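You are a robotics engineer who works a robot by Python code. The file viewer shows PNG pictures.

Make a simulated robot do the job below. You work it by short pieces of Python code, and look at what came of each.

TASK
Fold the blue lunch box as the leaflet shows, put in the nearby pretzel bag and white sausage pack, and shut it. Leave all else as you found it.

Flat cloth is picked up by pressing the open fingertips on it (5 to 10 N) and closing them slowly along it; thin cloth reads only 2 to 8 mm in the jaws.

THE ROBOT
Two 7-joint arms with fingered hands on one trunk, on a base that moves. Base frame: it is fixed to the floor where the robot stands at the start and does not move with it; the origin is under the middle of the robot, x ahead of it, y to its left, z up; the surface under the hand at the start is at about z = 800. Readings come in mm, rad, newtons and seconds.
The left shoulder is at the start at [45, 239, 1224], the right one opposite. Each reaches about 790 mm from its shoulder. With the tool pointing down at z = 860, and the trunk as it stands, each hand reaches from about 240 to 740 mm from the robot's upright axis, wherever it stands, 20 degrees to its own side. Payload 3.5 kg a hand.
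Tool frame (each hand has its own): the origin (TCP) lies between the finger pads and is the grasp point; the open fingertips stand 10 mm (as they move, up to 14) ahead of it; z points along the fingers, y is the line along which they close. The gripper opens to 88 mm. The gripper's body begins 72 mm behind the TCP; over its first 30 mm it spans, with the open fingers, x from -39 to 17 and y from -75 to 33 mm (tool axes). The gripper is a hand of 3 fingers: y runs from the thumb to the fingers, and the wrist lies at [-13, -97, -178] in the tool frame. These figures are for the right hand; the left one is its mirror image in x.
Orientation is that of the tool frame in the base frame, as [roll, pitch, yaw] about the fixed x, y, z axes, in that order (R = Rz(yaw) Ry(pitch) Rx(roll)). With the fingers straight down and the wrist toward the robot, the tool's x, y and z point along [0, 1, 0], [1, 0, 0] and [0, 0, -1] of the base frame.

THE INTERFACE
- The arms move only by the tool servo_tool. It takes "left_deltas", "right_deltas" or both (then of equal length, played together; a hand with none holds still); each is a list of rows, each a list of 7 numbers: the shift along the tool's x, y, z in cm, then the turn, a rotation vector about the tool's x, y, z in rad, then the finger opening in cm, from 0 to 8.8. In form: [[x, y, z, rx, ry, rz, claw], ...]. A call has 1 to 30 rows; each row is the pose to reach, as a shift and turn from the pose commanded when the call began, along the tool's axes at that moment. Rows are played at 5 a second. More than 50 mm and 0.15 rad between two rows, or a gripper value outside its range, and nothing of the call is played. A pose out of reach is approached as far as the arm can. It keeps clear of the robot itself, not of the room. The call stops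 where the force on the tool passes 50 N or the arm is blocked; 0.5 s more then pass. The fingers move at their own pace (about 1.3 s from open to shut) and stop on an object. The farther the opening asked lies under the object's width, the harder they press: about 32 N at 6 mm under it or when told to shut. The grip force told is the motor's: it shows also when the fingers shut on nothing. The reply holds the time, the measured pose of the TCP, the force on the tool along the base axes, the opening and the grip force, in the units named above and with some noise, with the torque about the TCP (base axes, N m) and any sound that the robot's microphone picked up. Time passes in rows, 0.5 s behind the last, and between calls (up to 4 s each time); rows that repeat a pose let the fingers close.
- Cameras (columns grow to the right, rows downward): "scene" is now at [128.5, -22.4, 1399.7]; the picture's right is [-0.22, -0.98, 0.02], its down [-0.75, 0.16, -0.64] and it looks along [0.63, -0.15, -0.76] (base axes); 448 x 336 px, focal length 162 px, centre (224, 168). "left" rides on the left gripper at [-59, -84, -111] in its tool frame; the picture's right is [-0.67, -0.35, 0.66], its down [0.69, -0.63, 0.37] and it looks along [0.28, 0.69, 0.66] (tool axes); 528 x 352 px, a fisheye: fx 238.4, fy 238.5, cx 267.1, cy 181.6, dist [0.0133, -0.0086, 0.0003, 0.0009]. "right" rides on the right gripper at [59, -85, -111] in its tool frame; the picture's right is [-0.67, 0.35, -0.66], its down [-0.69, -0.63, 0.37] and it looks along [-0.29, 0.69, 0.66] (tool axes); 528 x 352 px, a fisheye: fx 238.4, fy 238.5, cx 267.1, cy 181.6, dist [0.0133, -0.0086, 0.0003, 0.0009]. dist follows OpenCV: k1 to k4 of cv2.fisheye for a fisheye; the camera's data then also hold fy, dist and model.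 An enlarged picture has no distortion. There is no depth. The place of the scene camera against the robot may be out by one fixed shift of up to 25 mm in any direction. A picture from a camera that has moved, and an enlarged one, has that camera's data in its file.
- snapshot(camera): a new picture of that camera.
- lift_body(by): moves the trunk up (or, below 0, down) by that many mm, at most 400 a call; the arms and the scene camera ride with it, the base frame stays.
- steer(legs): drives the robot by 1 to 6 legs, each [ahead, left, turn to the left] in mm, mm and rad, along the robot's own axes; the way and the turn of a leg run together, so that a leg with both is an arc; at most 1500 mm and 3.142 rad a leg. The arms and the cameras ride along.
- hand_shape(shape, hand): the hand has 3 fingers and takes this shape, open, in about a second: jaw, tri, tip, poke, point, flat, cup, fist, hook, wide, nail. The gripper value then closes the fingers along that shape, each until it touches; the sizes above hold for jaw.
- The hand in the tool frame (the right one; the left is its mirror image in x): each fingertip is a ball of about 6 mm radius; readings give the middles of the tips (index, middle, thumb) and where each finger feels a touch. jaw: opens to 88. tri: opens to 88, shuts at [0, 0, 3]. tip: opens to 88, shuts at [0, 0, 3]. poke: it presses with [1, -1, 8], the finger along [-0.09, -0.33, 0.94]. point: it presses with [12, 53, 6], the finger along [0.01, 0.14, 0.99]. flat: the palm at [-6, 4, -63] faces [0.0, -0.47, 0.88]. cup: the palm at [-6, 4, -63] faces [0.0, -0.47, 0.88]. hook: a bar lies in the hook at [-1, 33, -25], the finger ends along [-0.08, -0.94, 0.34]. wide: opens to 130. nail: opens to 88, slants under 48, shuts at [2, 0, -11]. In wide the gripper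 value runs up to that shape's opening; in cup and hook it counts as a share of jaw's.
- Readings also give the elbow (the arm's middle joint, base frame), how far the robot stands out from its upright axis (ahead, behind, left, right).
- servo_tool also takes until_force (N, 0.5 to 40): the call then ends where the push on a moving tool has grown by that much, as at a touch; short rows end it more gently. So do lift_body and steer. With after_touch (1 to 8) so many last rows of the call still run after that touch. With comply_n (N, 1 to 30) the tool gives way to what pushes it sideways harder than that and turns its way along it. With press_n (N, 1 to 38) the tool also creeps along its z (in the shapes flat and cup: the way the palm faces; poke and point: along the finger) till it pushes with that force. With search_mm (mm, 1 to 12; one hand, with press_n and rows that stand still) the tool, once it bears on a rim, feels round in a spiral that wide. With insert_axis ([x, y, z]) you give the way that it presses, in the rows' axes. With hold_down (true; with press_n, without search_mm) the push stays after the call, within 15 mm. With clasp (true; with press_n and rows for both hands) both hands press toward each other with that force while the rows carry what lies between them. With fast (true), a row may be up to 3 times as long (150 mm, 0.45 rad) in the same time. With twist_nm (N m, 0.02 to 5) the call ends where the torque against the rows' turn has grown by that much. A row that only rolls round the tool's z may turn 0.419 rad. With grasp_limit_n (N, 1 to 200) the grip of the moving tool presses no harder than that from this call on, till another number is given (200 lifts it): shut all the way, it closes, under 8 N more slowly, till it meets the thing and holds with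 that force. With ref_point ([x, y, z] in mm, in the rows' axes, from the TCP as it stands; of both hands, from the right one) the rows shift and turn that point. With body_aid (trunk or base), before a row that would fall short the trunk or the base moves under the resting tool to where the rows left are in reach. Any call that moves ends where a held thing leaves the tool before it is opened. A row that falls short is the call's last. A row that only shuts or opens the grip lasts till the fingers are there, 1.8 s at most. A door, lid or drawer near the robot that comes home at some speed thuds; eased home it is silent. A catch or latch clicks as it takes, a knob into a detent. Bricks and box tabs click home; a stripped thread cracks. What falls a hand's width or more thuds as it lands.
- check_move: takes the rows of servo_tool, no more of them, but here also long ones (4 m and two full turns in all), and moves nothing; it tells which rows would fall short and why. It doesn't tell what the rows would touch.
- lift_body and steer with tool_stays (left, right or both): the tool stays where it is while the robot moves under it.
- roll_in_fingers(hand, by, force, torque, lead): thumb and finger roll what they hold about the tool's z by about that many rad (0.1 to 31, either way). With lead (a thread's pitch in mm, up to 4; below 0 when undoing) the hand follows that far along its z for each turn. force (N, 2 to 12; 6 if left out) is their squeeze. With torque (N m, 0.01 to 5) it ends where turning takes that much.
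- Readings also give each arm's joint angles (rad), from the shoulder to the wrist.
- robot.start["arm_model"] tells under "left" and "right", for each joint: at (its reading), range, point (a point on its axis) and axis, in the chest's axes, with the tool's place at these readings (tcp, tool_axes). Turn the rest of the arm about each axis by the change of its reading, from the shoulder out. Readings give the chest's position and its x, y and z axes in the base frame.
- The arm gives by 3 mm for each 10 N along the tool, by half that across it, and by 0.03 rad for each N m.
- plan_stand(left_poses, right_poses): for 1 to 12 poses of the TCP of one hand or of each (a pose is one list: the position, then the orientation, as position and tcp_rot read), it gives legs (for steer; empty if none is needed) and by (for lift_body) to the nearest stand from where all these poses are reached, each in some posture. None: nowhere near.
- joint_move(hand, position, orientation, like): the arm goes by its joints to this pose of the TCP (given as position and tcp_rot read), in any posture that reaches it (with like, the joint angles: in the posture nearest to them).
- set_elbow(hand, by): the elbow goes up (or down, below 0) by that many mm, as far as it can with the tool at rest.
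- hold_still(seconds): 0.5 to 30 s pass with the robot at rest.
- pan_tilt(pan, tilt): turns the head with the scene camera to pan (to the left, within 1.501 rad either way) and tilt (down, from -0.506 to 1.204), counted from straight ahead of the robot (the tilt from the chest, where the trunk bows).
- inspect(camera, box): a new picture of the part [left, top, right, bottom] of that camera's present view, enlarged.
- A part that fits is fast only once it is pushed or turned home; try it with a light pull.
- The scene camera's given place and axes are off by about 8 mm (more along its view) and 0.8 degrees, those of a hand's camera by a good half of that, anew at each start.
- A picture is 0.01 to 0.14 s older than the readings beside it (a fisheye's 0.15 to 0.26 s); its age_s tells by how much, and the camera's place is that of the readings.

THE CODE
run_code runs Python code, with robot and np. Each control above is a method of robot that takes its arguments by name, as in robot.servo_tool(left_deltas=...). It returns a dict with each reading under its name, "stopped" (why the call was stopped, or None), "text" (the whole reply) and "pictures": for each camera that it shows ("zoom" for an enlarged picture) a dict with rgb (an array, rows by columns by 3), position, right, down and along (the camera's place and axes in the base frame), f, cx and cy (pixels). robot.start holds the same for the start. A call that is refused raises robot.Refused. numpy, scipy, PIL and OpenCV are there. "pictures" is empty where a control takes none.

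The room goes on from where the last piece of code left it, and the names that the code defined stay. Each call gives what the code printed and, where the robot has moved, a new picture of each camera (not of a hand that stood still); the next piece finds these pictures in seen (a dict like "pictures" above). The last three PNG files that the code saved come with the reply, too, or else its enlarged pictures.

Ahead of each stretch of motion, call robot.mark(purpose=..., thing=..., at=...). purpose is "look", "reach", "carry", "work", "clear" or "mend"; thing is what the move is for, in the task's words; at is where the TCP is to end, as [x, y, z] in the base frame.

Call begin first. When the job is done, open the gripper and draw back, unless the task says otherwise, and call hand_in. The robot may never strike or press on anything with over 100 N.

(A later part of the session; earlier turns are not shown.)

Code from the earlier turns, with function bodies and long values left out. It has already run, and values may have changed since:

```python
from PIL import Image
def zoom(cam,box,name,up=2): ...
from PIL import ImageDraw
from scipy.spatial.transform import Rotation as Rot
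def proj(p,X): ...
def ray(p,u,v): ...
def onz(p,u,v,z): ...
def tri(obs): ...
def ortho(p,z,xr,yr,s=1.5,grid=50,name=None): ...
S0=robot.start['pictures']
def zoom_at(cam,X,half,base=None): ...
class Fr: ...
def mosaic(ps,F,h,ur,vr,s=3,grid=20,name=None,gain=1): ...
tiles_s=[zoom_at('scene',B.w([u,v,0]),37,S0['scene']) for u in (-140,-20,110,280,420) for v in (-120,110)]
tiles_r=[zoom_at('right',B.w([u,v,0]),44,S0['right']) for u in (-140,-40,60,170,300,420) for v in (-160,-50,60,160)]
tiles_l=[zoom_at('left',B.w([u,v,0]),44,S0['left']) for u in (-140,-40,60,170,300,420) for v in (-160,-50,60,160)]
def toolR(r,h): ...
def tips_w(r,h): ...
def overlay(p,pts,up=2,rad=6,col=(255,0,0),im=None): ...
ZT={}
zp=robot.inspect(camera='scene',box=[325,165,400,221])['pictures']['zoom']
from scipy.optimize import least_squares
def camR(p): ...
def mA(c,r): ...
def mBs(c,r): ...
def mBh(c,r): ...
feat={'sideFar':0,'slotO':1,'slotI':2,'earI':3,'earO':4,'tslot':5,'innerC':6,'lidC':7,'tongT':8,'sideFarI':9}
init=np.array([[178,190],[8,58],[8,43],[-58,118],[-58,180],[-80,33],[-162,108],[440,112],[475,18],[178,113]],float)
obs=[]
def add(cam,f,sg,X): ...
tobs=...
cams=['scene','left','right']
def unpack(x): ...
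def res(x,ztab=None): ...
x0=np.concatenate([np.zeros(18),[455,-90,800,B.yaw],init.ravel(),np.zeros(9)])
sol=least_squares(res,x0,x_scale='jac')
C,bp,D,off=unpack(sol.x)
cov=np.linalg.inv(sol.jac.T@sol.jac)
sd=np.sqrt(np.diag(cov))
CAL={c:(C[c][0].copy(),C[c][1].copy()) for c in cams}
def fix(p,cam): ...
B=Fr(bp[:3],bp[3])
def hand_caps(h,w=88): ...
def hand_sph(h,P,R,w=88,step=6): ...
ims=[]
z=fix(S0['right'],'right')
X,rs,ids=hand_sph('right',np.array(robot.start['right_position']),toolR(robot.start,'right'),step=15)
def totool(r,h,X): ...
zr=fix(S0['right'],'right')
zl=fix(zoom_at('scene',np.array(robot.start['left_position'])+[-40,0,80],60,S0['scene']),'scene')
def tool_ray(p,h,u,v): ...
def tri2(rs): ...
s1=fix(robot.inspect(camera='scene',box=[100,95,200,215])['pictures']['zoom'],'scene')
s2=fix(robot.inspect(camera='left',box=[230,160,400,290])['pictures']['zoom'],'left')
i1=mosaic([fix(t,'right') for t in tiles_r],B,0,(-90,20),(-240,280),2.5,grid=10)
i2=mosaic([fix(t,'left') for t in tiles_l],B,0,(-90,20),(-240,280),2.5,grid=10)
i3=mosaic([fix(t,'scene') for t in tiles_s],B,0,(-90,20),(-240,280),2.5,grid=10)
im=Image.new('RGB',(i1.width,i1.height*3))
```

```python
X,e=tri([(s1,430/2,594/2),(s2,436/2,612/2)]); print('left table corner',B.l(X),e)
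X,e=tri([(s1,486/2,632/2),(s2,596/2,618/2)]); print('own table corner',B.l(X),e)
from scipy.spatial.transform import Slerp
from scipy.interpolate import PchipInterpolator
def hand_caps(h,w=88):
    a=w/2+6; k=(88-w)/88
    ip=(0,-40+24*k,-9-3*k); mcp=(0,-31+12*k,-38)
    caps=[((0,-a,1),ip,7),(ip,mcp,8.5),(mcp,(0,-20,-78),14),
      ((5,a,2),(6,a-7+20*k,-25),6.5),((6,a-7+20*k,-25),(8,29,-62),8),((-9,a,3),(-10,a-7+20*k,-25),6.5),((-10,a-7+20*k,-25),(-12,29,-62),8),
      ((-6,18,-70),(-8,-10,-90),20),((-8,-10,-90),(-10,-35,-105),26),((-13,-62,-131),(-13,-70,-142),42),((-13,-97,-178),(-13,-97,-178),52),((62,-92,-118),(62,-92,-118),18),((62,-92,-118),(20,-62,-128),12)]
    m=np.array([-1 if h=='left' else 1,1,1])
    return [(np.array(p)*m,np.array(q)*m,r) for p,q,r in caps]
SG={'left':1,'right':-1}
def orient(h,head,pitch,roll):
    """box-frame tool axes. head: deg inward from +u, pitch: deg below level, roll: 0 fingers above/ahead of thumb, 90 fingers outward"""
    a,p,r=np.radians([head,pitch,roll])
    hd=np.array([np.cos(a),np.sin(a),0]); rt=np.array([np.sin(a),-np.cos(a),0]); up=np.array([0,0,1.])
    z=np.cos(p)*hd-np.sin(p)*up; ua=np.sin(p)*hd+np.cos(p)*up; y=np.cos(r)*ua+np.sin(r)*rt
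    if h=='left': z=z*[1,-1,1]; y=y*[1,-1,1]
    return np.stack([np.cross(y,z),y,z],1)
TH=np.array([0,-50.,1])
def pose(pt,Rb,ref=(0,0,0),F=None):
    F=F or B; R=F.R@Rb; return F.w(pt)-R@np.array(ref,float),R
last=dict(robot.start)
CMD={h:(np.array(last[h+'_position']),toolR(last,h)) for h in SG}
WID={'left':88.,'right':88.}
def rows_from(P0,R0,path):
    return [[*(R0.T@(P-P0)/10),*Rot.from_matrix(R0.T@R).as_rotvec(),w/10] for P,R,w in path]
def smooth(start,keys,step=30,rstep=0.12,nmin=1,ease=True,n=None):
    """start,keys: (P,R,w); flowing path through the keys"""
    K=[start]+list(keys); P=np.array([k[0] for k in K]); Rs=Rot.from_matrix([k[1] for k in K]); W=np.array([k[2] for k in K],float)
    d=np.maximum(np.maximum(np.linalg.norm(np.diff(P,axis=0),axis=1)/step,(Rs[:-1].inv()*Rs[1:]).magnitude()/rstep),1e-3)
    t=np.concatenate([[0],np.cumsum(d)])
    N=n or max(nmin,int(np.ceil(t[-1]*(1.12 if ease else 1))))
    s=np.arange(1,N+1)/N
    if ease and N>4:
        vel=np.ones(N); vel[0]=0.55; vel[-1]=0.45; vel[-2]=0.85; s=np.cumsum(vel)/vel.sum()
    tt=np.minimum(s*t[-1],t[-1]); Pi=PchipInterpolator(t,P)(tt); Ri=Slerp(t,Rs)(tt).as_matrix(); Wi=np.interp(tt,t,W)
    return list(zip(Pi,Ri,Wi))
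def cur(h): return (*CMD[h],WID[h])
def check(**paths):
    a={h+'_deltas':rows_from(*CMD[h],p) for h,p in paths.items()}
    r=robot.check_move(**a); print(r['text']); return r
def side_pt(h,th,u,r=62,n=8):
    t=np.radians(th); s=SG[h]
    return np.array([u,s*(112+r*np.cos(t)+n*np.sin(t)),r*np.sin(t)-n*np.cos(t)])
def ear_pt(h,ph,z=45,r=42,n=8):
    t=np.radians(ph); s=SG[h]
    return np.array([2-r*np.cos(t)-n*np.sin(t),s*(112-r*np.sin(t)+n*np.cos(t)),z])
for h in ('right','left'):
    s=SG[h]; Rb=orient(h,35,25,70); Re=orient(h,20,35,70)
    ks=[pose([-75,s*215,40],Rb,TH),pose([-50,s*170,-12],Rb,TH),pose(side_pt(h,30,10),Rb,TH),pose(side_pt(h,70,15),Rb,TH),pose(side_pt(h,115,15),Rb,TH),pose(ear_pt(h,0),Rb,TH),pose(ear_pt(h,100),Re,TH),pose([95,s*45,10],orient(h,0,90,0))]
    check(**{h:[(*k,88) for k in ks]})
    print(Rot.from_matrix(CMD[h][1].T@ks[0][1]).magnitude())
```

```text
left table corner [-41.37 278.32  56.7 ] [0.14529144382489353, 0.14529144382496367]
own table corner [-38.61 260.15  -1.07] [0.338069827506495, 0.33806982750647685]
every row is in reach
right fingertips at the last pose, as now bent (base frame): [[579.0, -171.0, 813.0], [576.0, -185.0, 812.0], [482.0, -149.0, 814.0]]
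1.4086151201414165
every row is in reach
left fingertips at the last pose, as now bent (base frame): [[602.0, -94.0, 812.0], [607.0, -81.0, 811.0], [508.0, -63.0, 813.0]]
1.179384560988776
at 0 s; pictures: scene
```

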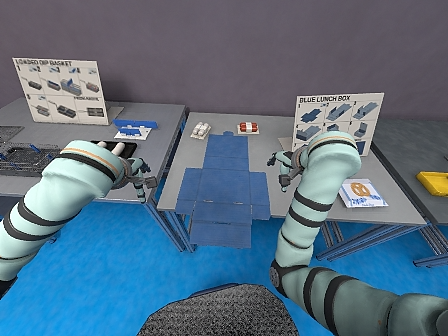

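```python
def Rx_(a): return Rot.from_euler('x',a,degrees=True).as_matrix()
def Ry_(a): return Rot.from_euler('y',a,degrees=True).as_matrix()
def Rz_(a): return Rot.from_euler('z',a,degrees=True).as_matrix()
def panels(sl=0,sr=0,el=0,er=0,f=0,f1=0,f2=0,b=0,l=0,t=0):
    """outlines in the box frame"""
    out={'base':np.array([[0,-112,0],[178,-112,0],[178,112,0],[0,112,0]],float)}
    def rot(P,o,R): return (np.array(P,float)-o)@R.T+o
    for s,a,e,n in ((1,sl,el,'L'),(-1,sr,er,'R')):
        o=np.array([0,s*112,0.]); R=Rx_(s*a)
        out['side'+n]=rot([[2,s*112,0],[174.5,s*112,0],[174.5,s*189.2,0],[2,s*189.2,0]],o,R)
        out['ear'+n]=rot(rot([[2,s*115,0],[2,s*187.5,0],[-37,s*187.5,0],[-57,s*177.5,0],[-57,s*115,0]],np.array([2,0,0.]),Ry_(e)),o,R)
    def chain(P,hs):
        for u,a in hs[::-1]: P=rot(P,np.array([u,0,0.]),Ry_(a))
        return P
    rect=lambda a,c,w,w2=None:[[a,-w,0],[c,-(w2 or w),0],[c,(w2 or w),0],[a,w,0]]
    out['front']=chain(rect(-0.5,-78,112),[(-0.5,f)])
    out['strip']=chain(rect(-78,-84,108),[(-0.5,f),(-78,f1)])
    out['inner']=chain(rect(-84,-161.2,108,105.4),[(-0.5,f),(-78,f1),(-84,f2)])
    out['back']=chain(rect(178,258,111.4),[(178,-b)])
    out['lid']=chain(rect(258,434,111.2),[(178,-b),(258,-l)])
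    out['tongue']=chain([[434,-30,0],[457,-30,0],[470,-18,0],[470,18,0],[457,30,0],[434,30,0]],[(178,-b),(258,-l),(434,-t)])
    return out
def d_poly(X,Q):
    n=np.cross(Q[1]-Q[0],Q[2]-Q[1]); n/=np.linalg.norm(n)
    ins=np.ones(len(X),bool); de=np.full(len(X),1e9)
    for a,b in zip(Q,np.roll(Q,-1,0)):
        e=b-a; ins&=(np.cross(e,X-a)@n>=0); t=np.clip((X-a)@e/(e@e),0,1); de=np.minimum(de,np.linalg.norm(X-a-t[:,None]*e,axis=1))
    return np.where(ins,np.abs((X-Q[0])@n),de)
def d_box(X,lo,hi):
    q=np.maximum(np.array(lo)-X,X-np.array(hi)); return np.linalg.norm(np.maximum(q,0),axis=1)+np.minimum(q.max(1),0)
B0=Fr(B.o.copy(),B.yaw)
CN=['thD','thP','thenar','ixD','ixP','miD','miP','palm','palm2','flange','wrist','cam','brkt']
def clear(h,k,ang=None,other=None,lim=12):
    P,R=k[:2]; w=k[2] if len(k)>2 else 88
    X,rs,ids=hand_sph(h,P,R,w,step=3); X0=B0.l(X); Xb=B.l(X); o=[]
    ds={'table':d_box(X0,[-38,-780,-28],[650,260,-1.6]),'ltable':d_box(X0,[-42,278,-300],[650,1200,57])}
    if ang is not None:
        for n,Q in panels(**ang).items(): ds[n]=d_poly(Xb,Q)-0.8
    if other is not None:
        X2,r2,_=hand_sph('left' if h=='right' else 'right',other[0],other[1],other[2] if len(other)>2 else 88)
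        ds['hand']=(np.linalg.norm(X[:,None]-X2[None],axis=2)-r2[None]).min(1)-25
    for n,d in ds.items():
        d=d-rs; i=d.argmin()
        if d[i]<lim: o.append(f'{n}:{CN[ids[i]]} {d[i]:.0f}')
    return ', '.join(o)
for h in ('right','left'):
    s=SG[h]; oh='left' if h=='right' else 'right'; hold=pose([100,-s*45,9],orient(oh,0,90,0)); n='r' if h=='right' else 'l'
    Rb=orient(h,30,22,64); Re=orient(h,20,32,68)
    for pt in ([-70,s*190,-12],[-49,s*168,-11],[-47,s*168,6]): print(h,pt,clear(h,pose(pt,Rb,TH),{},hold))
    for th,u in ((15,-35),(22,-15),(30,5),(45,15),(70,15),(90,15),(115,15),(130,15)): print(th,clear(h,pose(side_pt(h,th,u),Rb,TH),{'s'+n:th},hold))
    for ph in (0,30,60,90,110,125): print('ear',ph,clear(h,pose(ear_pt(h,ph),Re,TH),{'s'+n:90,'e'+n:ph},hold))
```

```text
right [-70, -190, -12] 
right [-49, -168, -11] table:thD 4, earR:thP -7
right [-47, -168, 6] table:thD 5, earR:thD -2
15 table:thD 3, earR:thP -6
22 table:thD 10, sideR:thP 10, earR:thP -4
30 sideR:thP -2, earR:thP -2
45 sideR:thD 0, earR:thP 5
70 sideR:thD 0, earR:thD 7
90 sideR:thD 0, earR:thD 7
115 sideR:thD 0, earR:thD 7
130 sideR:thD 0, earR:thD 7
ear 0 earR:thD 0
ear 30 earR:thD 0
ear 60 earR:thD 0
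ear 90 earR:thD 0
ear 110 sideR:thenar 7, earR:thP -2
ear 125 sideR:thenar -3, earR:thP -5
left [-70, 190, -12] ltable:miP -4
left [-49, 168, -11] table:thD 4, earL:thP -7
left [-47, 168, 6] table:thD 5, earL:thD -2
15 table:thD 3, ltable:palm 3, earL:thP -6
22 table:thD 10, ltable:palm 3, sideL:thP 10, earL:thP -4
30 ltable:palm 10, sideL:thP -2, earL:thP -2
45 sideL:thD 0, earL:thP 5
70 sideL:thD 0, earL:thD 7
90 sideL:thD 0, earL:thD 7
115 sideL:thD 0, earL:thD 7
130 sideL:thD 0, earL:thD 7
ear 0 earL:thD 0
ear 30 earL:thD 0
ear 60 earL:thD 0
ear 90 earL:thD 0
ear 110 sideL:thenar 7, earL:thP -2
ear 125 sideL:thenar -3, earL:thP -5
at 0 s; pictures: none, as the robot has not moved
```

```python
def meas(h,r=None):
    r=r or last; return np.array(r[h+'_position']),toolR(r,h)
def show(r,full=False):
    if full: print(r['text']); return
    print('t',r.get('time_s'),'stopped:',r['stopped'])
    known=('time_s','trunk','robot x','stands','chest','head','left_','right_')
    for l in r['text'].split('\n'):
        if not l.startswith(known) or 'touch' in l: print('  |',l)
    for h in SG:
        if h+'_position' in r:
            print(' ',h,'tcp',B.l(r[h+'_position']),'F',np.array(r[h+'_ft_force'])@B.R,'w',r[h+'_width'],'g',r[h+'_grasp_force'],'tips',B.l(tips_w(r,h)).round(1).tolist())
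def play(quiet=False,**kw):
    global last
    paths={h:kw.pop(h) for h in ('left','right') if h in kw}
    n=max(len(p) for p in paths.values())
    for h in paths: paths[h]=list(paths[h])+[paths[h][-1]]*(n-len(paths[h]))
    for i in range(0,n,30):
        a={h+'_deltas':rows_from(*CMD[h],p[i:i+30]) for h,p in paths.items()}
        r=robot.servo_tool(**a,**kw); last=r
        for h,p in paths.items():
            e=p[min(i+30,n)-1]; P,R=meas(h)
            if r['stopped'] or 'press_n' in kw or 'comply_n' in kw or 'body_aid' in kw or np.linalg.norm(P-e[0])>6: CMD[h]=(P,R)
            else: CMD[h]=(e[0],e[1])
            WID[h]=e[2]
        if r['stopped']: break
    if not quiet: show(r)
    return r
def K(pt,Rb,ref=(0,0,0),w=88): return (*pose(pt,Rb,ref),w)
def mark(purpose,thing,k): robot.mark(purpose=purpose,thing=thing,at=[round(float(x),1) for x in k[0]])
Rb=orient('right',30,22,64)
kr=[K([-85,-215,70],orient('right',25,35,55),TH),K([-80,-195,-10],Rb,TH),K([-66,-182,-20],Rb,TH)]
pr=smooth(cur('right'),kr,step=30,rstep=0.11)
kl=[K([100,60,70],orient('left',0,90,0)),K([100,45,18],orient('left',0,90,0))]
pl=smooth(cur('left'),kl,n=len(pr))
for a,b in zip(pr,pl): print(clear('right',a,{},b),'|',clear('left',b,{}))
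check(left=pl,right=pr)
```

```text
| 
 | 
 | 
 | 
 | 
 | 
 | 
 | 
 | 
 | 
 | 
 | 
 | 
 | 
 | 
 | 
table:miD 7 | table:miD 10, base:miD 8
right hand would fall short: row 3, 4, 5, 6, 7, 8, 9, 10, 11, 12, 13, 14, 15 (row 3: joint 4 at its end (1 is at the shoulder); short by 11.0 mm and 0.07 rad; another posture of the arm reaches the last pose; with body_aid the robot looks for a place from which the rows are in reach)
left fingertips at the last pose, as now bent (base frame): [[607.0, -96.0, 820.0], [612.0, -83.0, 819.0], [513.0, -64.0, 821.0]]
right fingertips at the last pose, as now bent (base frame): [[378.0, -330.0, 828.0], [376.0, -338.0, 817.0], [338.0, -251.0, 785.0]]
at 0 s; pictures: scene
```

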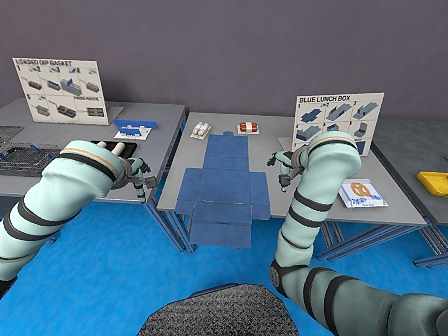

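```python
def wrist(h,k): return k[0]+k[1]@np.array([-13*(-SG[h]),-97,-178.])
def shoulder(h,r=None):
    r=r or last; A=np.array(r['chest axes']).T; return np.array(r['chest position'])+A@np.array([50,SG[h]*239,5.])
for kr in ([K([-30,-205,85],orient('right',22,48,42),TH),K([-72,-192,5],orient('right',29,26,62),TH),K([-66,-182,-20],Rb,TH)],
           [K([-50,-225,70],orient('right',30,35,55),TH),K([-72,-200,0],orient('right',38,24,64),TH),K([-66,-185,-20],orient('right',38,22,64),TH)]):
    pr=smooth(cur('right'),kr,step=28,rstep=0.11)
    print([int(np.linalg.norm(wrist('right',k)-shoulder('right'))) for k in pr])
    print([clear('right',a,{}) for a in pr])
    check(right=pr)
```

```text
[261, 253, 247, 244, 245, 249, 256, 267, 280, 296, 311, 328, 349, 376, 403, 419]
['', '', '', '', '', '', '', '', '', '', '', '', '', '', 'earR:thD 10', 'table:miD 7']
right hand would fall short: row 15, 16 (row 15: joint 7 at its end (1 is at the shoulder); short by 10.0 mm and 0.052 rad; another posture of the arm reaches the last pose; with body_aid the robot looks for a place from which the rows are in reach)
right fingertips at the last pose, as now bent (base frame): [[378.0, -330.0, 828.0], [376.0, -338.0, 817.0], [338.0, -251.0, 785.0]]
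[261, 252, 245, 241, 239, 240, 245, 252, 263, 276, 293, 311, 332, 359, 388, 410, 422]
['', '', '', '', '', '', '', '', '', '', '', '', '', '', '', '', 'table:miD 7']
every row is in reach
right fingertips at the last pose, as now bent (base frame): [[388.0, -327.0, 828.0], [387.0, -335.0, 817.0], [338.0, -254.0, 785.0]]
at 0 s; pictures: scene
```

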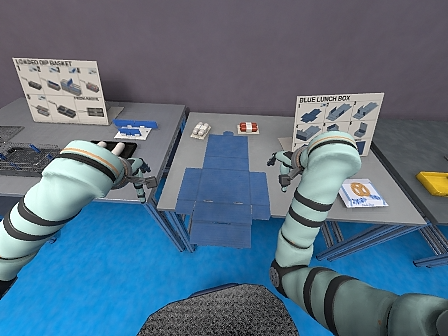

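```python
AM=robot.start['arm_model']
def chest(r=None):
    r=r or last; A=np.array(r['chest axes']).T; U,_,Vt=np.linalg.svd(A); return np.array(r['chest position']),U@Vt
def fk(h,q,ch=None,full=False):
    m=AM[h]; c,A=ch or chest(); R=A.copy(); t=c.copy(); ps=[];axs=[]
    for i in range(7):
        p=np.array(m['point'][i]); a=np.array(m['axis'][i]); a/=np.linalg.norm(a)
        ps.append(R@p+t); axs.append(R@a)
        Ri=Rot.from_rotvec(a*(q[i]-m['at'][i])).as_matrix(); t=t+R@(p-Ri@p); R=R@Ri
    T=np.array(m['tool_axes']).T; U,_,Vt=np.linalg.svd(T)
    P=R@np.array(m['tcp'])+t; Rt=R@U@Vt
    return (P,Rt,np.array(ps),np.array(axs)) if full else (P,Rt)
def ik(h,q,P,R,ch=None,it=30,ns=0.03):
    q=np.array(q,float); rg=np.array(AM[h]['range']); mid=rg.mean(1); hw=(rg[:,1]-rg[:,0])/2
    for k in range(it):
        p,r,ps,ax=fk(h,q,ch,True); e=np.concatenate([(P-p)/300,Rot.from_matrix(R@r.T).as_rotvec()])
        J=np.vstack([np.cross(ax,p-ps).T/300,ax.T]); Ji=J.T@np.linalg.inv(J@J.T+1e-4*np.eye(6))
        g=-((q-mid)/hw)**5*ns*(k<8)
        dq=Ji@e+(np.eye(7)-Ji@J)@g; dq*=min(1,0.3/max(1e-9,np.abs(dq).max())); q=np.clip(q+dq,rg[:,0],rg[:,1])
        if k>=8 and np.linalg.norm(e)<1e-3: break
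    p,r=fk(h,q,ch); return q,np.linalg.norm(P-p),Rot.from_matrix(R@r.T).magnitude()
def sim(h,path,q=None,ch=None,every=3,F=None):
    q=np.array(last[h+'_joint angles'] if q is None else q)
    for i,k in enumerate(path):
        q,e,er=ik(h,q,k[0],k[1],ch)
        if every and (i%every==0 or i==len(path)-1 or e>2): print(i,q,'elbow',B.l(fk(h,q,ch,True)[2][3]).round(),'err %.1f %.2f'%(e,er))
    return q
print(fk('right',last['right_joint angles'])[0],last['right_position'])
q=sim('right',pr,every=2)
```

```text
[ 402.63 -245.78 1013.1 ] [404.7, -246.8, 1009.9]
0 [ 0.39 -0.05  0.27  2.4   1.13 -2.68  1.  ] elbow [-254. -205.  139.] err 0.0 0.00
2 [ 0.2   0.12  0.29  2.45  1.03 -2.24  0.92] elbow [-287. -275.  125.] err 0.0 0.00
4 [ 0.02  0.12  0.33  2.47  0.87 -1.81  0.8 ] elbow [-342. -296.  119.] err 0.0 0.00
6 [-0.15  0.05  0.33  2.45  0.72 -1.39  0.68] elbow [-400. -291.  119.] err 0.0 0.00
8 [-0.3  -0.04  0.3   2.38  0.6  -0.98  0.58] elbow [-450. -274.  127.] err 0.0 0.00
10 [-0.41 -0.11  0.25  2.26  0.52 -0.57  0.5 ] elbow [-484. -257.  137.] err 0.0 0.00
12 [-0.48 -0.07  0.18  2.11  0.53 -0.21  0.45] elbow [-502. -270.  146.] err 0.0 0.00
14 [-0.5   0.12 -0.    1.87  0.58  0.2   0.43] elbow [-500. -321.  152.] err 0.0 0.00
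16 [-0.44  0.15 -0.09  1.71  0.53  0.39  0.42] elbow [-479. -326.  144.] err 0.0 0.00
at 0 s; pictures: none, as the robot has not moved
```

```python
FI={'right':np.array([-2,50,3.]),'left':np.array([2,50,3.])}
def side_keys(h,O1,O2,over):
    s=SG[h]; R1=orient(h,*O1); ks=[K([-50,s*171,-18],R1,TH),K([-48,s*171,3],R1,TH),K([-38,s*173,10],R1,TH),K(side_pt(h,22,-15),R1,TH),K(side_pt(h,32,6),R1,TH)]
    ths=[0,8,15,22,32]
    for th in np.linspace(45,over,6):
        f=(th-32)/(over-32); ks.append(K(side_pt(h,th,16),orient(h,*(np.array(O1)*(1-f)+np.array(O2)*f)),TH)); ths.append(th)
    return ks,ths
h='right'; O1=(60,20,58); O2=(45,42,50); R1=orient(h,*O1)
hold=K([100,45,9],orient('left',0,90,0))
kr=[K([-25,-215,95],orient(h,45,48,35),TH),K([-66,-200,10],orient(h,58,24,54),TH),K([-64,-184,-18],R1,TH)]
pr=smooth(cur(h),kr,step=28,rstep=0.11)
print([int(np.linalg.norm(wrist(h,k)-shoulder(h))) for k in pr]); print([clear(h,a,{}) for a in pr])
q=sim(h,pr)
ks,ths=side_keys(h,O1,O2,112)
for k,th in zip(ks,ths): print(round(th),clear(h,k,{'sr':th},hold))
q=sim(h,ks,q,every=2)
Re=orient(h,15,76,0)
kb=[K([-25,-160,62],orient(h,30,58,25),TH),K([-40,-140,52],Re,FI[h])]
pb=smooth(ks[-1],kb); print([clear(h,k,{'sr':85},hold) for k in pb]); q=sim(h,pb,q)
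ke=[K(ear_pt(h,ph,50,42,13-6*np.sin(np.radians(ph))),Re,FI[h]) for ph in (0,30,60,90,115)]
print([clear(h,k,{'sr':90,'er':ph},hold) for k,ph in zip(ke,(0,30,60,90,115))]); q=sim(h,ke,q,every=1)
check(right=pr[1::2]+[pr[-1]]+ks[::2]+pb[::2]+ke)
```

```text
[263, 258, 258, 263, 272, 286, 304, 323, 342, 362, 386, 415, 438, 451]
['', '', '', '', '', '', '', '', '', '', '', '', 'earR:thD 10', 'earR:thP 10']
0 [ 0.35  0.    0.24  2.39  1.13 -2.6   0.98] elbow [-257. -224.  135.] err 0.0 0.00
3 [ 0.02  0.16  0.29  2.38  0.94 -1.68  0.59] elbow [-340. -304.  120.] err 0.0 0.00
6 [-0.22  0.09  0.32  2.22  1.   -0.96  0.12] elbow [-416. -305.  123.] err 0.0 0.00
9 [-0.37  0.2   0.2   1.98  1.64 -0.51 -0.47] elbow [-455. -344.  141.] err 0.0 0.00
12 [-0.31  0.    0.31  1.64  2.28 -0.82 -0.91] elbow [-450. -286.  128.] err 0.0 0.00
13 [-0.28 -0.02  0.33  1.57  2.31 -0.87 -0.92] elbow [-442. -277.  125.] err 0.0 0.00
0 table:thP -0, earR:thP -1
8 table:thD 4, earR:thP -8
15 table:thD 5, earR:thP -8
22 table:thD 10, sideR:thP 5, earR:thP -5
32 sideR:thP -3, earR:thP 1
45 sideR:thP -0, earR:thD 8
58 sideR:thD 0, earR:thD 8
72 sideR:thD 0, earR:thD 8
85 sideR:thD 0, earR:thD 8
99 sideR:thD 0, earR:thD 8
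112 sideR:thD 0, earR:thD 8
0 [-0.23 -0.04  0.33  1.55  2.27 -0.84 -0.92] elbow [-430. -270.  122.] err 0.0 0.00
2 [-0.24 -0.    0.3   1.65  2.18 -0.76 -0.82] elbow [-429. -280.  122.] err 0.0 0.00
4 [-0.13  0.06  0.3   1.61  2.1  -0.68 -0.74] elbow [-392. -288.  118.] err 0.0 0.00
6 [-0.16  0.17  0.1   1.79  1.59 -0.33 -0.42] elbow [-394. -319.  123.] err 0.0 0.00
8 [-0.13 -0.06  0.17  1.92  0.92 -0.5   0.05] elbow [-402. -252.  117.] err 0.0 0.00
10 [-0.09 -0.27  0.19  1.97  0.56 -0.62  0.15] elbow [-403. -189.  124.] err 0.0 0.00
['sideR:thP -9, earR:thP 4', 'sideR:thD 5, earR:thD 6', '', '', '', '', '', '', 'earR:ixD 9']
0 [-0.1  -0.22  0.17  2.    0.53 -0.67  0.19] elbow [-403. -201.  122.] err 0.0 0.00
3 [-0.2  -0.1   0.1   2.17  0.4  -0.88  0.24] elbow [-424. -242.  120.] err 0.0 0.00
6 [-0.35 -0.03 -0.04  2.31  0.35 -1.1   0.29] elbow [-463. -268.  130.] err 0.0 0.00
8 [-0.44 -0.02 -0.16  2.34  0.25 -1.13  0.31] elbow [-490. -273.  140.] err 0.0 0.00
['earR:ixD -1', 'earR:ixD -2', 'earR:ixD -1', 'earR:miD -2', 'earR:miD -4']
0 [-0.43 -0.04 -0.2   2.32  0.19 -1.12  0.34] elbow [-488. -266.  139.] err 0.0 0.00
1 [-0.41 -0.08 -0.27  2.29  0.09 -1.13  0.38] elbow [-483. -251.  137.] err 0.0 0.00
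2 [-0.34 -0.1  -0.29  2.24  0.05 -1.16  0.42] elbow [-465. -240.  131.] err 0.0 0.00
3 [-0.25 -0.1  -0.27  2.18  0.05 -1.19  0.46] elbow [-440. -236.  124.] err 0.0 0.00
4 [-0.18 -0.07 -0.24  2.14  0.09 -1.22  0.48] elbow [-420. -241.  120.] err 0.0 0.00
every row is in reach
right fingertips at the last pose, as now bent (base frame): [[443.0, -158.0, 855.0], [444.0, -172.0, 855.0], [347.0, -162.0, 832.0]]
at 0 s; pictures: scene
```

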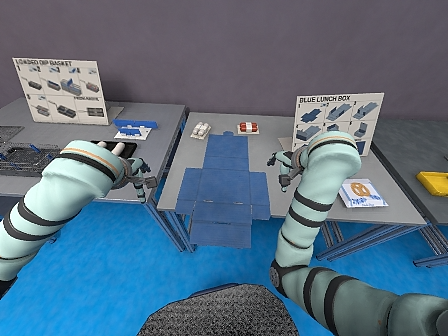

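```python
h='right'; O1=(53,20,58); R1=orient(h,*O1)
kr=[K([-25,-215,95],orient(h,42,48,35),TH),K([-68,-200,10],orient(h,52,24,54),TH),K([-64,-184,-19],R1,TH)]
pr=smooth(cur(h),kr,step=26,rstep=0.10)
RD=orient('left',0,90,0)
pl=smooth(cur('left'),[K([100,62,75],RD),K([100,45,17],RD)],n=len(pr))
r=check(left=pl,right=pr)
if 'short' not in r['text']:
    mark('reach','blue lunch box: base and right ear',pr[-1])
    r=play(left=pl,right=pr)
    if not r['stopped']:
        k=K([100,45,11],RD); mark('work','blue lunch box: hold the base down',k)
        r=play(left=[k]*4,press_n=9,hold_down=True); print(r['text'])
```

```text
every row is in reach
left fingertips at the last pose, as now bent (base frame): [[607.0, -96.0, 819.0], [612.0, -83.0, 818.0], [513.0, -64.0, 820.0]]
right fingertips at the last pose, as now bent (base frame): [[405.0, -306.0, 838.0], [408.0, -314.0, 827.0], [340.0, -253.0, 786.0]]
t 4.4 stopped: None
  | left joints allow a turn about the tool's z of: [0.873, -0.698]
  | right joints allow a turn about the tool's z of: [0.349, -3.665]
  left tcp [98.52 44.06 19.43] F [-0.91  0.27 -0.2 ] w 87.6 g 0.0 tips [[147.8, 38.6, 17.8], [148.4, 53.2, 16.2], [48.2, 44.2, 18.3]]
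  right tcp [ -28.61 -201.88    8.33] F [-0.54  0.06 -0.6 ] w 87.8 g 0.0 tips [[10.8, -215.2, 35.9], [15.2, -222.3, 24.9], [-67.7, -182.9, -16.7]]
t 5.5 stopped: None
  | left_touch: [-, [7.7, 52.2, 9.1], -]
  | left joints allow a turn about the tool's z of: [0.873, -0.524]
  left tcp [99.37 43.26  8.63] F [-2.54  0.53  7.3 ] w 87.2 g 0.1 tips [[148.7, 37.7, 7.7], [149.7, 53.1, 6.7], [49.1, 43.4, 6.8]]
  right tcp [ -29.12 -201.92    8.43] F [-0.48 -0.14 -0.3 ] w 87.8 g 0.1 tips [[10.4, -215.1, 35.9], [14.8, -222.1, 25.0], [-68.3, -183.1, -16.5]]
time_s: 5.5
left_position: [559.8, -79.4, 811.3]
left_tcp_rot: [3.128, -0.005, 1.296]
left_ft_force: [-2.3, 1.2, 7.3]
left_mean force: [-0.93, 0.47, 5.33]
left_still pressing with: 9
left_wrist_torque: [-0.09, -0.34, 0.04]
left_width: 87.2
left_grasp_force: 0.1
left_shape: jaw
left_fingertips: [[-5.5, 49.3, 1.6], [9.9, 50.3, 2.7], [0.1, -50.3, 1.1]]
left_touch: [-, [7.7, 52.2, 9.1], -]
left_joint angles: [1.019, 0.012, -0.988, 0.873, 0.618, -1.098, 1.159]
left_elbow: [286.9, 171.9, 1053.0]
right_position: [369.8, -280.7, 811.1]
right_tcp_rot: [2.178, -0.928, 1.724]
right_ft_force: [-0.5, 0.0, -0.3]
right_mean force: [0.27, 0.1, 0.07]
right_wrist_torque: [0.04, -0.01, -0.02]
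right_width: 87.8
right_grasp_force: 0.1
right_shape: jaw
right_fingertips: [[5.0, 49.6, 2.7], [-8.7, 50.2, 3.6], [0.0, -50.1, 0.9]]
right_joint angles: [-0.269, 0.677, -0.497, 1.642, 0.794, 0.735, 0.29]
right_elbow: [-40.9, -417.6, 986.4]
left joints allow a turn about the tool's z of: [0.873, -0.524]
trunk travel left (down, up): [-297.0, 158.0]
robot x, y, heading: [-0.7, 4.5, 0.003]
stands out: [625.0, 230.0, 307.0, 493.0]
chest position: [-9.0, -2.0, 1221.7]
chest axes: [[0.9977, 0.0001, -0.0674], [-0.0001, 1.0, 0.001], [0.0674, -0.001, 0.9977]]
head pan, tilt: [-0.218, 0.801]
at 5 s; pictures: scene, right, left
```

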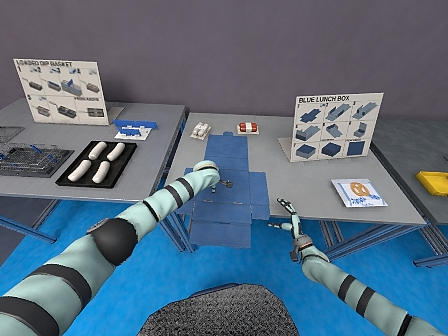

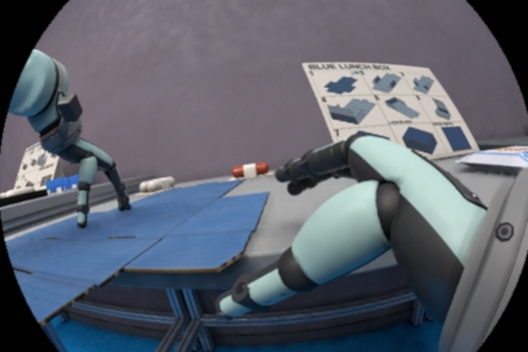

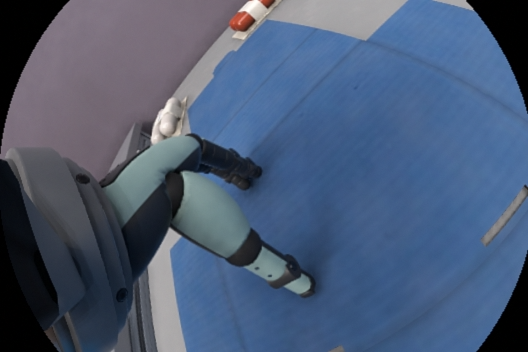

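```python
zoom('scene',[290,92,386,164],'a.png')
def shot(cam,pt,half,F=None):
    base=fix(robot.snapshot(camera=cam)['pictures'][cam],cam)
    return fix(zoom_at(cam,(F or B).w(pt),half,base),cam)
def wire(p,ang,up=2,names=None,col=(255,255,0),F=None):
    im=Image.fromarray(p['rgb']); im=im.resize((int(im.width*up),int(im.height*up)),Image.LANCZOS); d=ImageDraw.Draw(im)
    if ang is not None:
      for n,Q in panels(**ang).items():
        if names and n not in names: continue
        for a,b in zip(Q,np.roll(Q,-1,0)):
            X=(F or B).w(np.linspace(a,b,12)); ok=((X-p['position'])@p['along'])>5; uv=proj(p,X)*up
            for i in range(11):
                if ok[i] and ok[i+1]: d.line([*uv[i],*uv[i+1]],fill=col)
    return im
wire(shot('right',[-45,-170,-5],70),{},1.6).save('b.png')
wire(shot('scene',[30,-90,0],60),{},2.4).save('c.png')
```

```text
at 5 s; pictures: a.png, b.png, c.png
```

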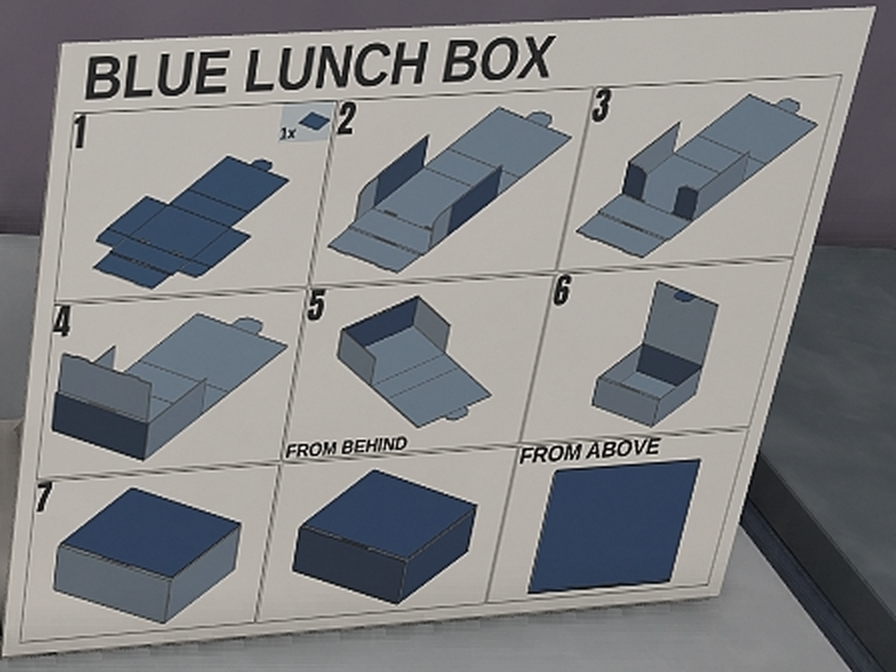

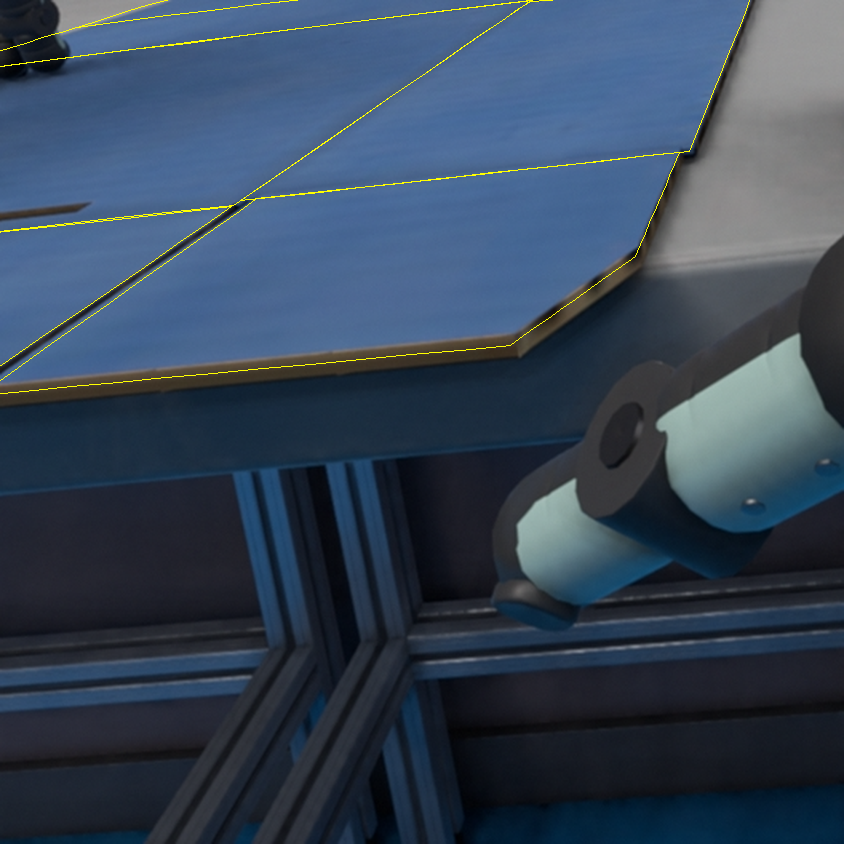

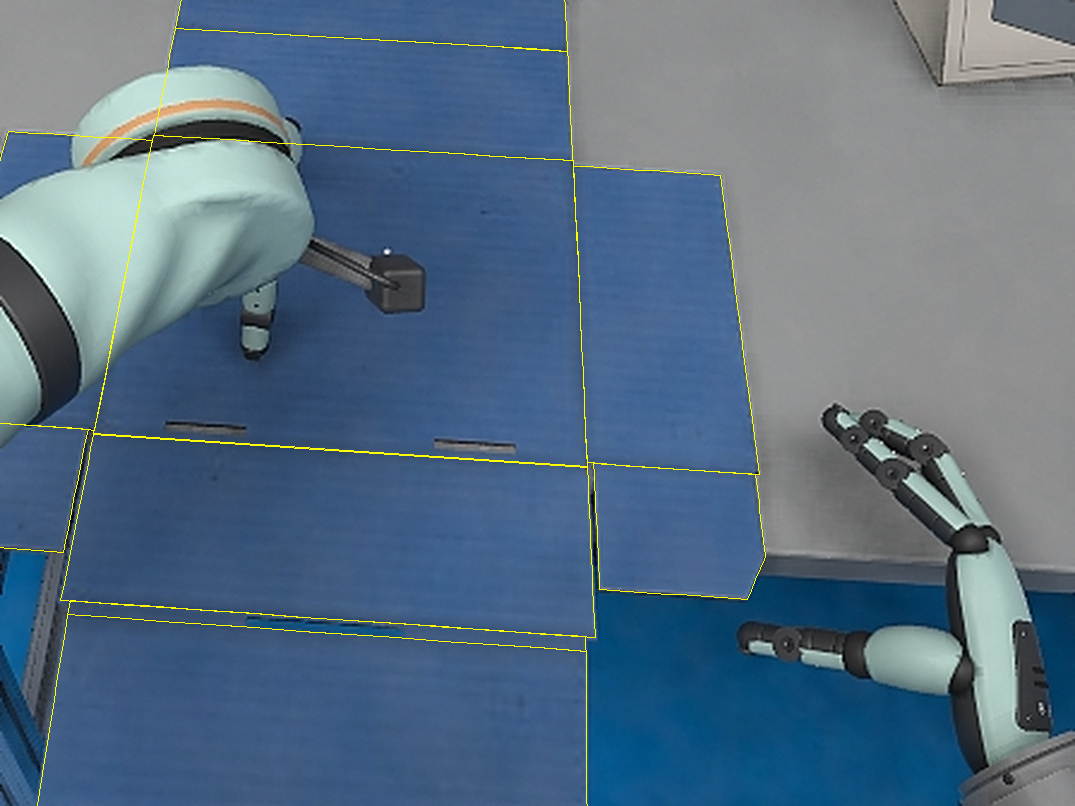

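```python
def sync(*hs):
    for h in hs: CMD[h]=meas(h)
sync('right')
h='right'
ks=[K([-52,-171,-16],R1,TH),K([-51,-171,5],R1,TH),K([-38,-173,11],R1,TH),K(side_pt(h,22,-15),R1,TH),K(side_pt(h,32,8),R1,TH)]
p=smooth(cur(h),ks,step=8)
print(len(p),[clear(h,k,None,lim=4) for k in p])
r=check(right=p)
if 'short' not in r['text']:
    mark('work','blue lunch box: fold the right side wall up',p[-1])
    r=play(right=p,until_force=6)
    wire(shot('scene',[30,-90,0],60),{'sr':32},2.4).save('c.png')
```

```text
15 ['', '', 'table:thP 3', 'table:thP 3', '', '', '', '', '', '', '', '', '', '', '']
every row is in reach
right fingertips at the last pose, as now bent (base frame): [[482.0, -313.0, 882.0], [484.0, -321.0, 871.0], [417.0, -261.0, 829.0]]
t 10.2 stopped: None
  | left_touch: [-, [7.8, 54.0, 9.8], -]
  | right_touch: [-, -, [-1.4, -47.6, 3.7]]
  | right joints allow a turn about the tool's z of: [0.175, -4.363]
  left tcp [99.54 43.41  8.43] F [ 4.64 -0.25 10.5 ] w 87.6 g 0.1 tips [[148.9, 37.9, 7.8], [149.9, 52.6, 6.9], [49.3, 43.6, 6.3]]
  right tcp [  48.89 -189.36   51.63] F [-1.48  0.1  -2.  ] w 82.5 g 0.0 tips [[88.0, -202.7, 79.7], [92.4, -209.9, 68.8], [9.1, -170.5, 24.8]]
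at 10 s; pictures: scene, right, c.png
```

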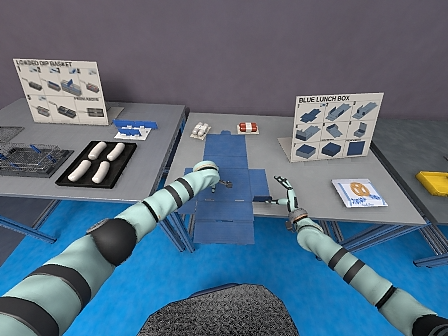

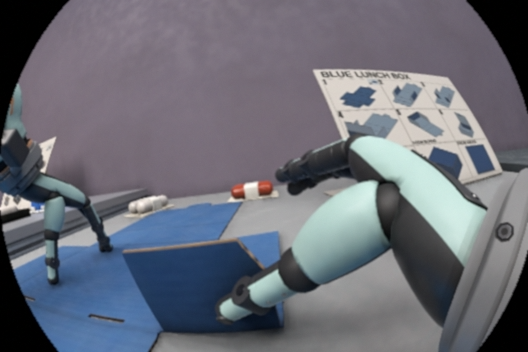

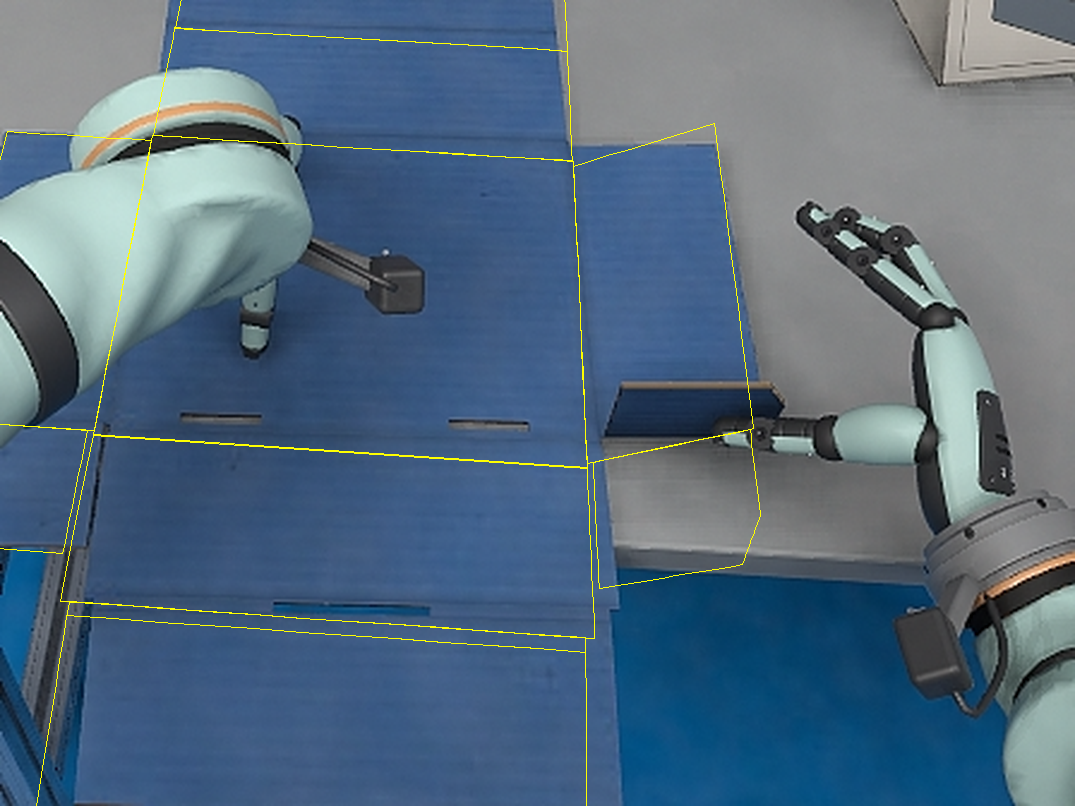

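```python
za=shot('scene',[30,-90,0],60); zb=shot('right',[30,-150,20],90); zc=shot('left',[40,-120,0],90)
wire(za,None,2.4).save('a.png'); wire(zb,None,2).save('b.png'); wire(zc,None,2).save('c.png')
print(r['text'])
```

```text
time_s: 10.2
left_position: [560.0, -79.3, 811.1]
left_tcp_rot: [3.122, -0.006, 1.296]
left_ft_force: [4.4, -1.5, 10.5]
left_still pressing with: 9
left_wrist_torque: [-0.06, -0.52, -0.04]
left_width: 87.6
left_grasp_force: 0.1
left_shape: jaw
left_fingertips: [[-5.5, 49.3, 1.6], [9.2, 50.3, 2.6], [0.1, -50.3, 1.1]]
left_touch: [-, [7.8, 54.0, 9.8], -]
left_joint angles: [1.018, 0.016, -0.99, 0.878, 0.609, -1.091, 1.159]
left_elbow: [285.8, 177.4, 1051.7]
right_position: [448.3, -289.7, 854.3]
right_tcp_rot: [2.168, -0.915, 1.721]
right_ft_force: [-1.4, 0.5, -2.0]
right_wrist_torque: [-0.05, -0.02, 0.01]
right_width: 82.5
right_grasp_force: 0.0
right_shape: jaw
right_fingertips: [[5.0, 49.6, 2.7], [-8.7, 50.2, 3.6], [-0.8, -51.6, 0.6]]
right_touch: [-, -, [-1.4, -47.6, 3.7]]
right_joint angles: [-0.136, 0.649, -0.374, 1.667, 0.986, 0.487, 0.253]
right_elbow: [-2.3, -417.4, 971.6]
right joints allow a turn about the tool's z of: [0.175, -4.363]
trunk travel left (down, up): [-297.0, 158.0]
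robot x, y, heading: [-0.7, 4.5, 0.003]
stands out: [626.0, 230.0, 306.0, 489.0]
chest position: [-7.6, -1.2, 1221.1]
chest axes: [[0.9977, 0.0001, -0.0681], [0.0, 1.0, 0.0014], [0.0681, -0.0014, 0.9977]]
head pan, tilt: [-0.218, 0.801]
at 10 s; pictures: a.png, b.png, c.png
```

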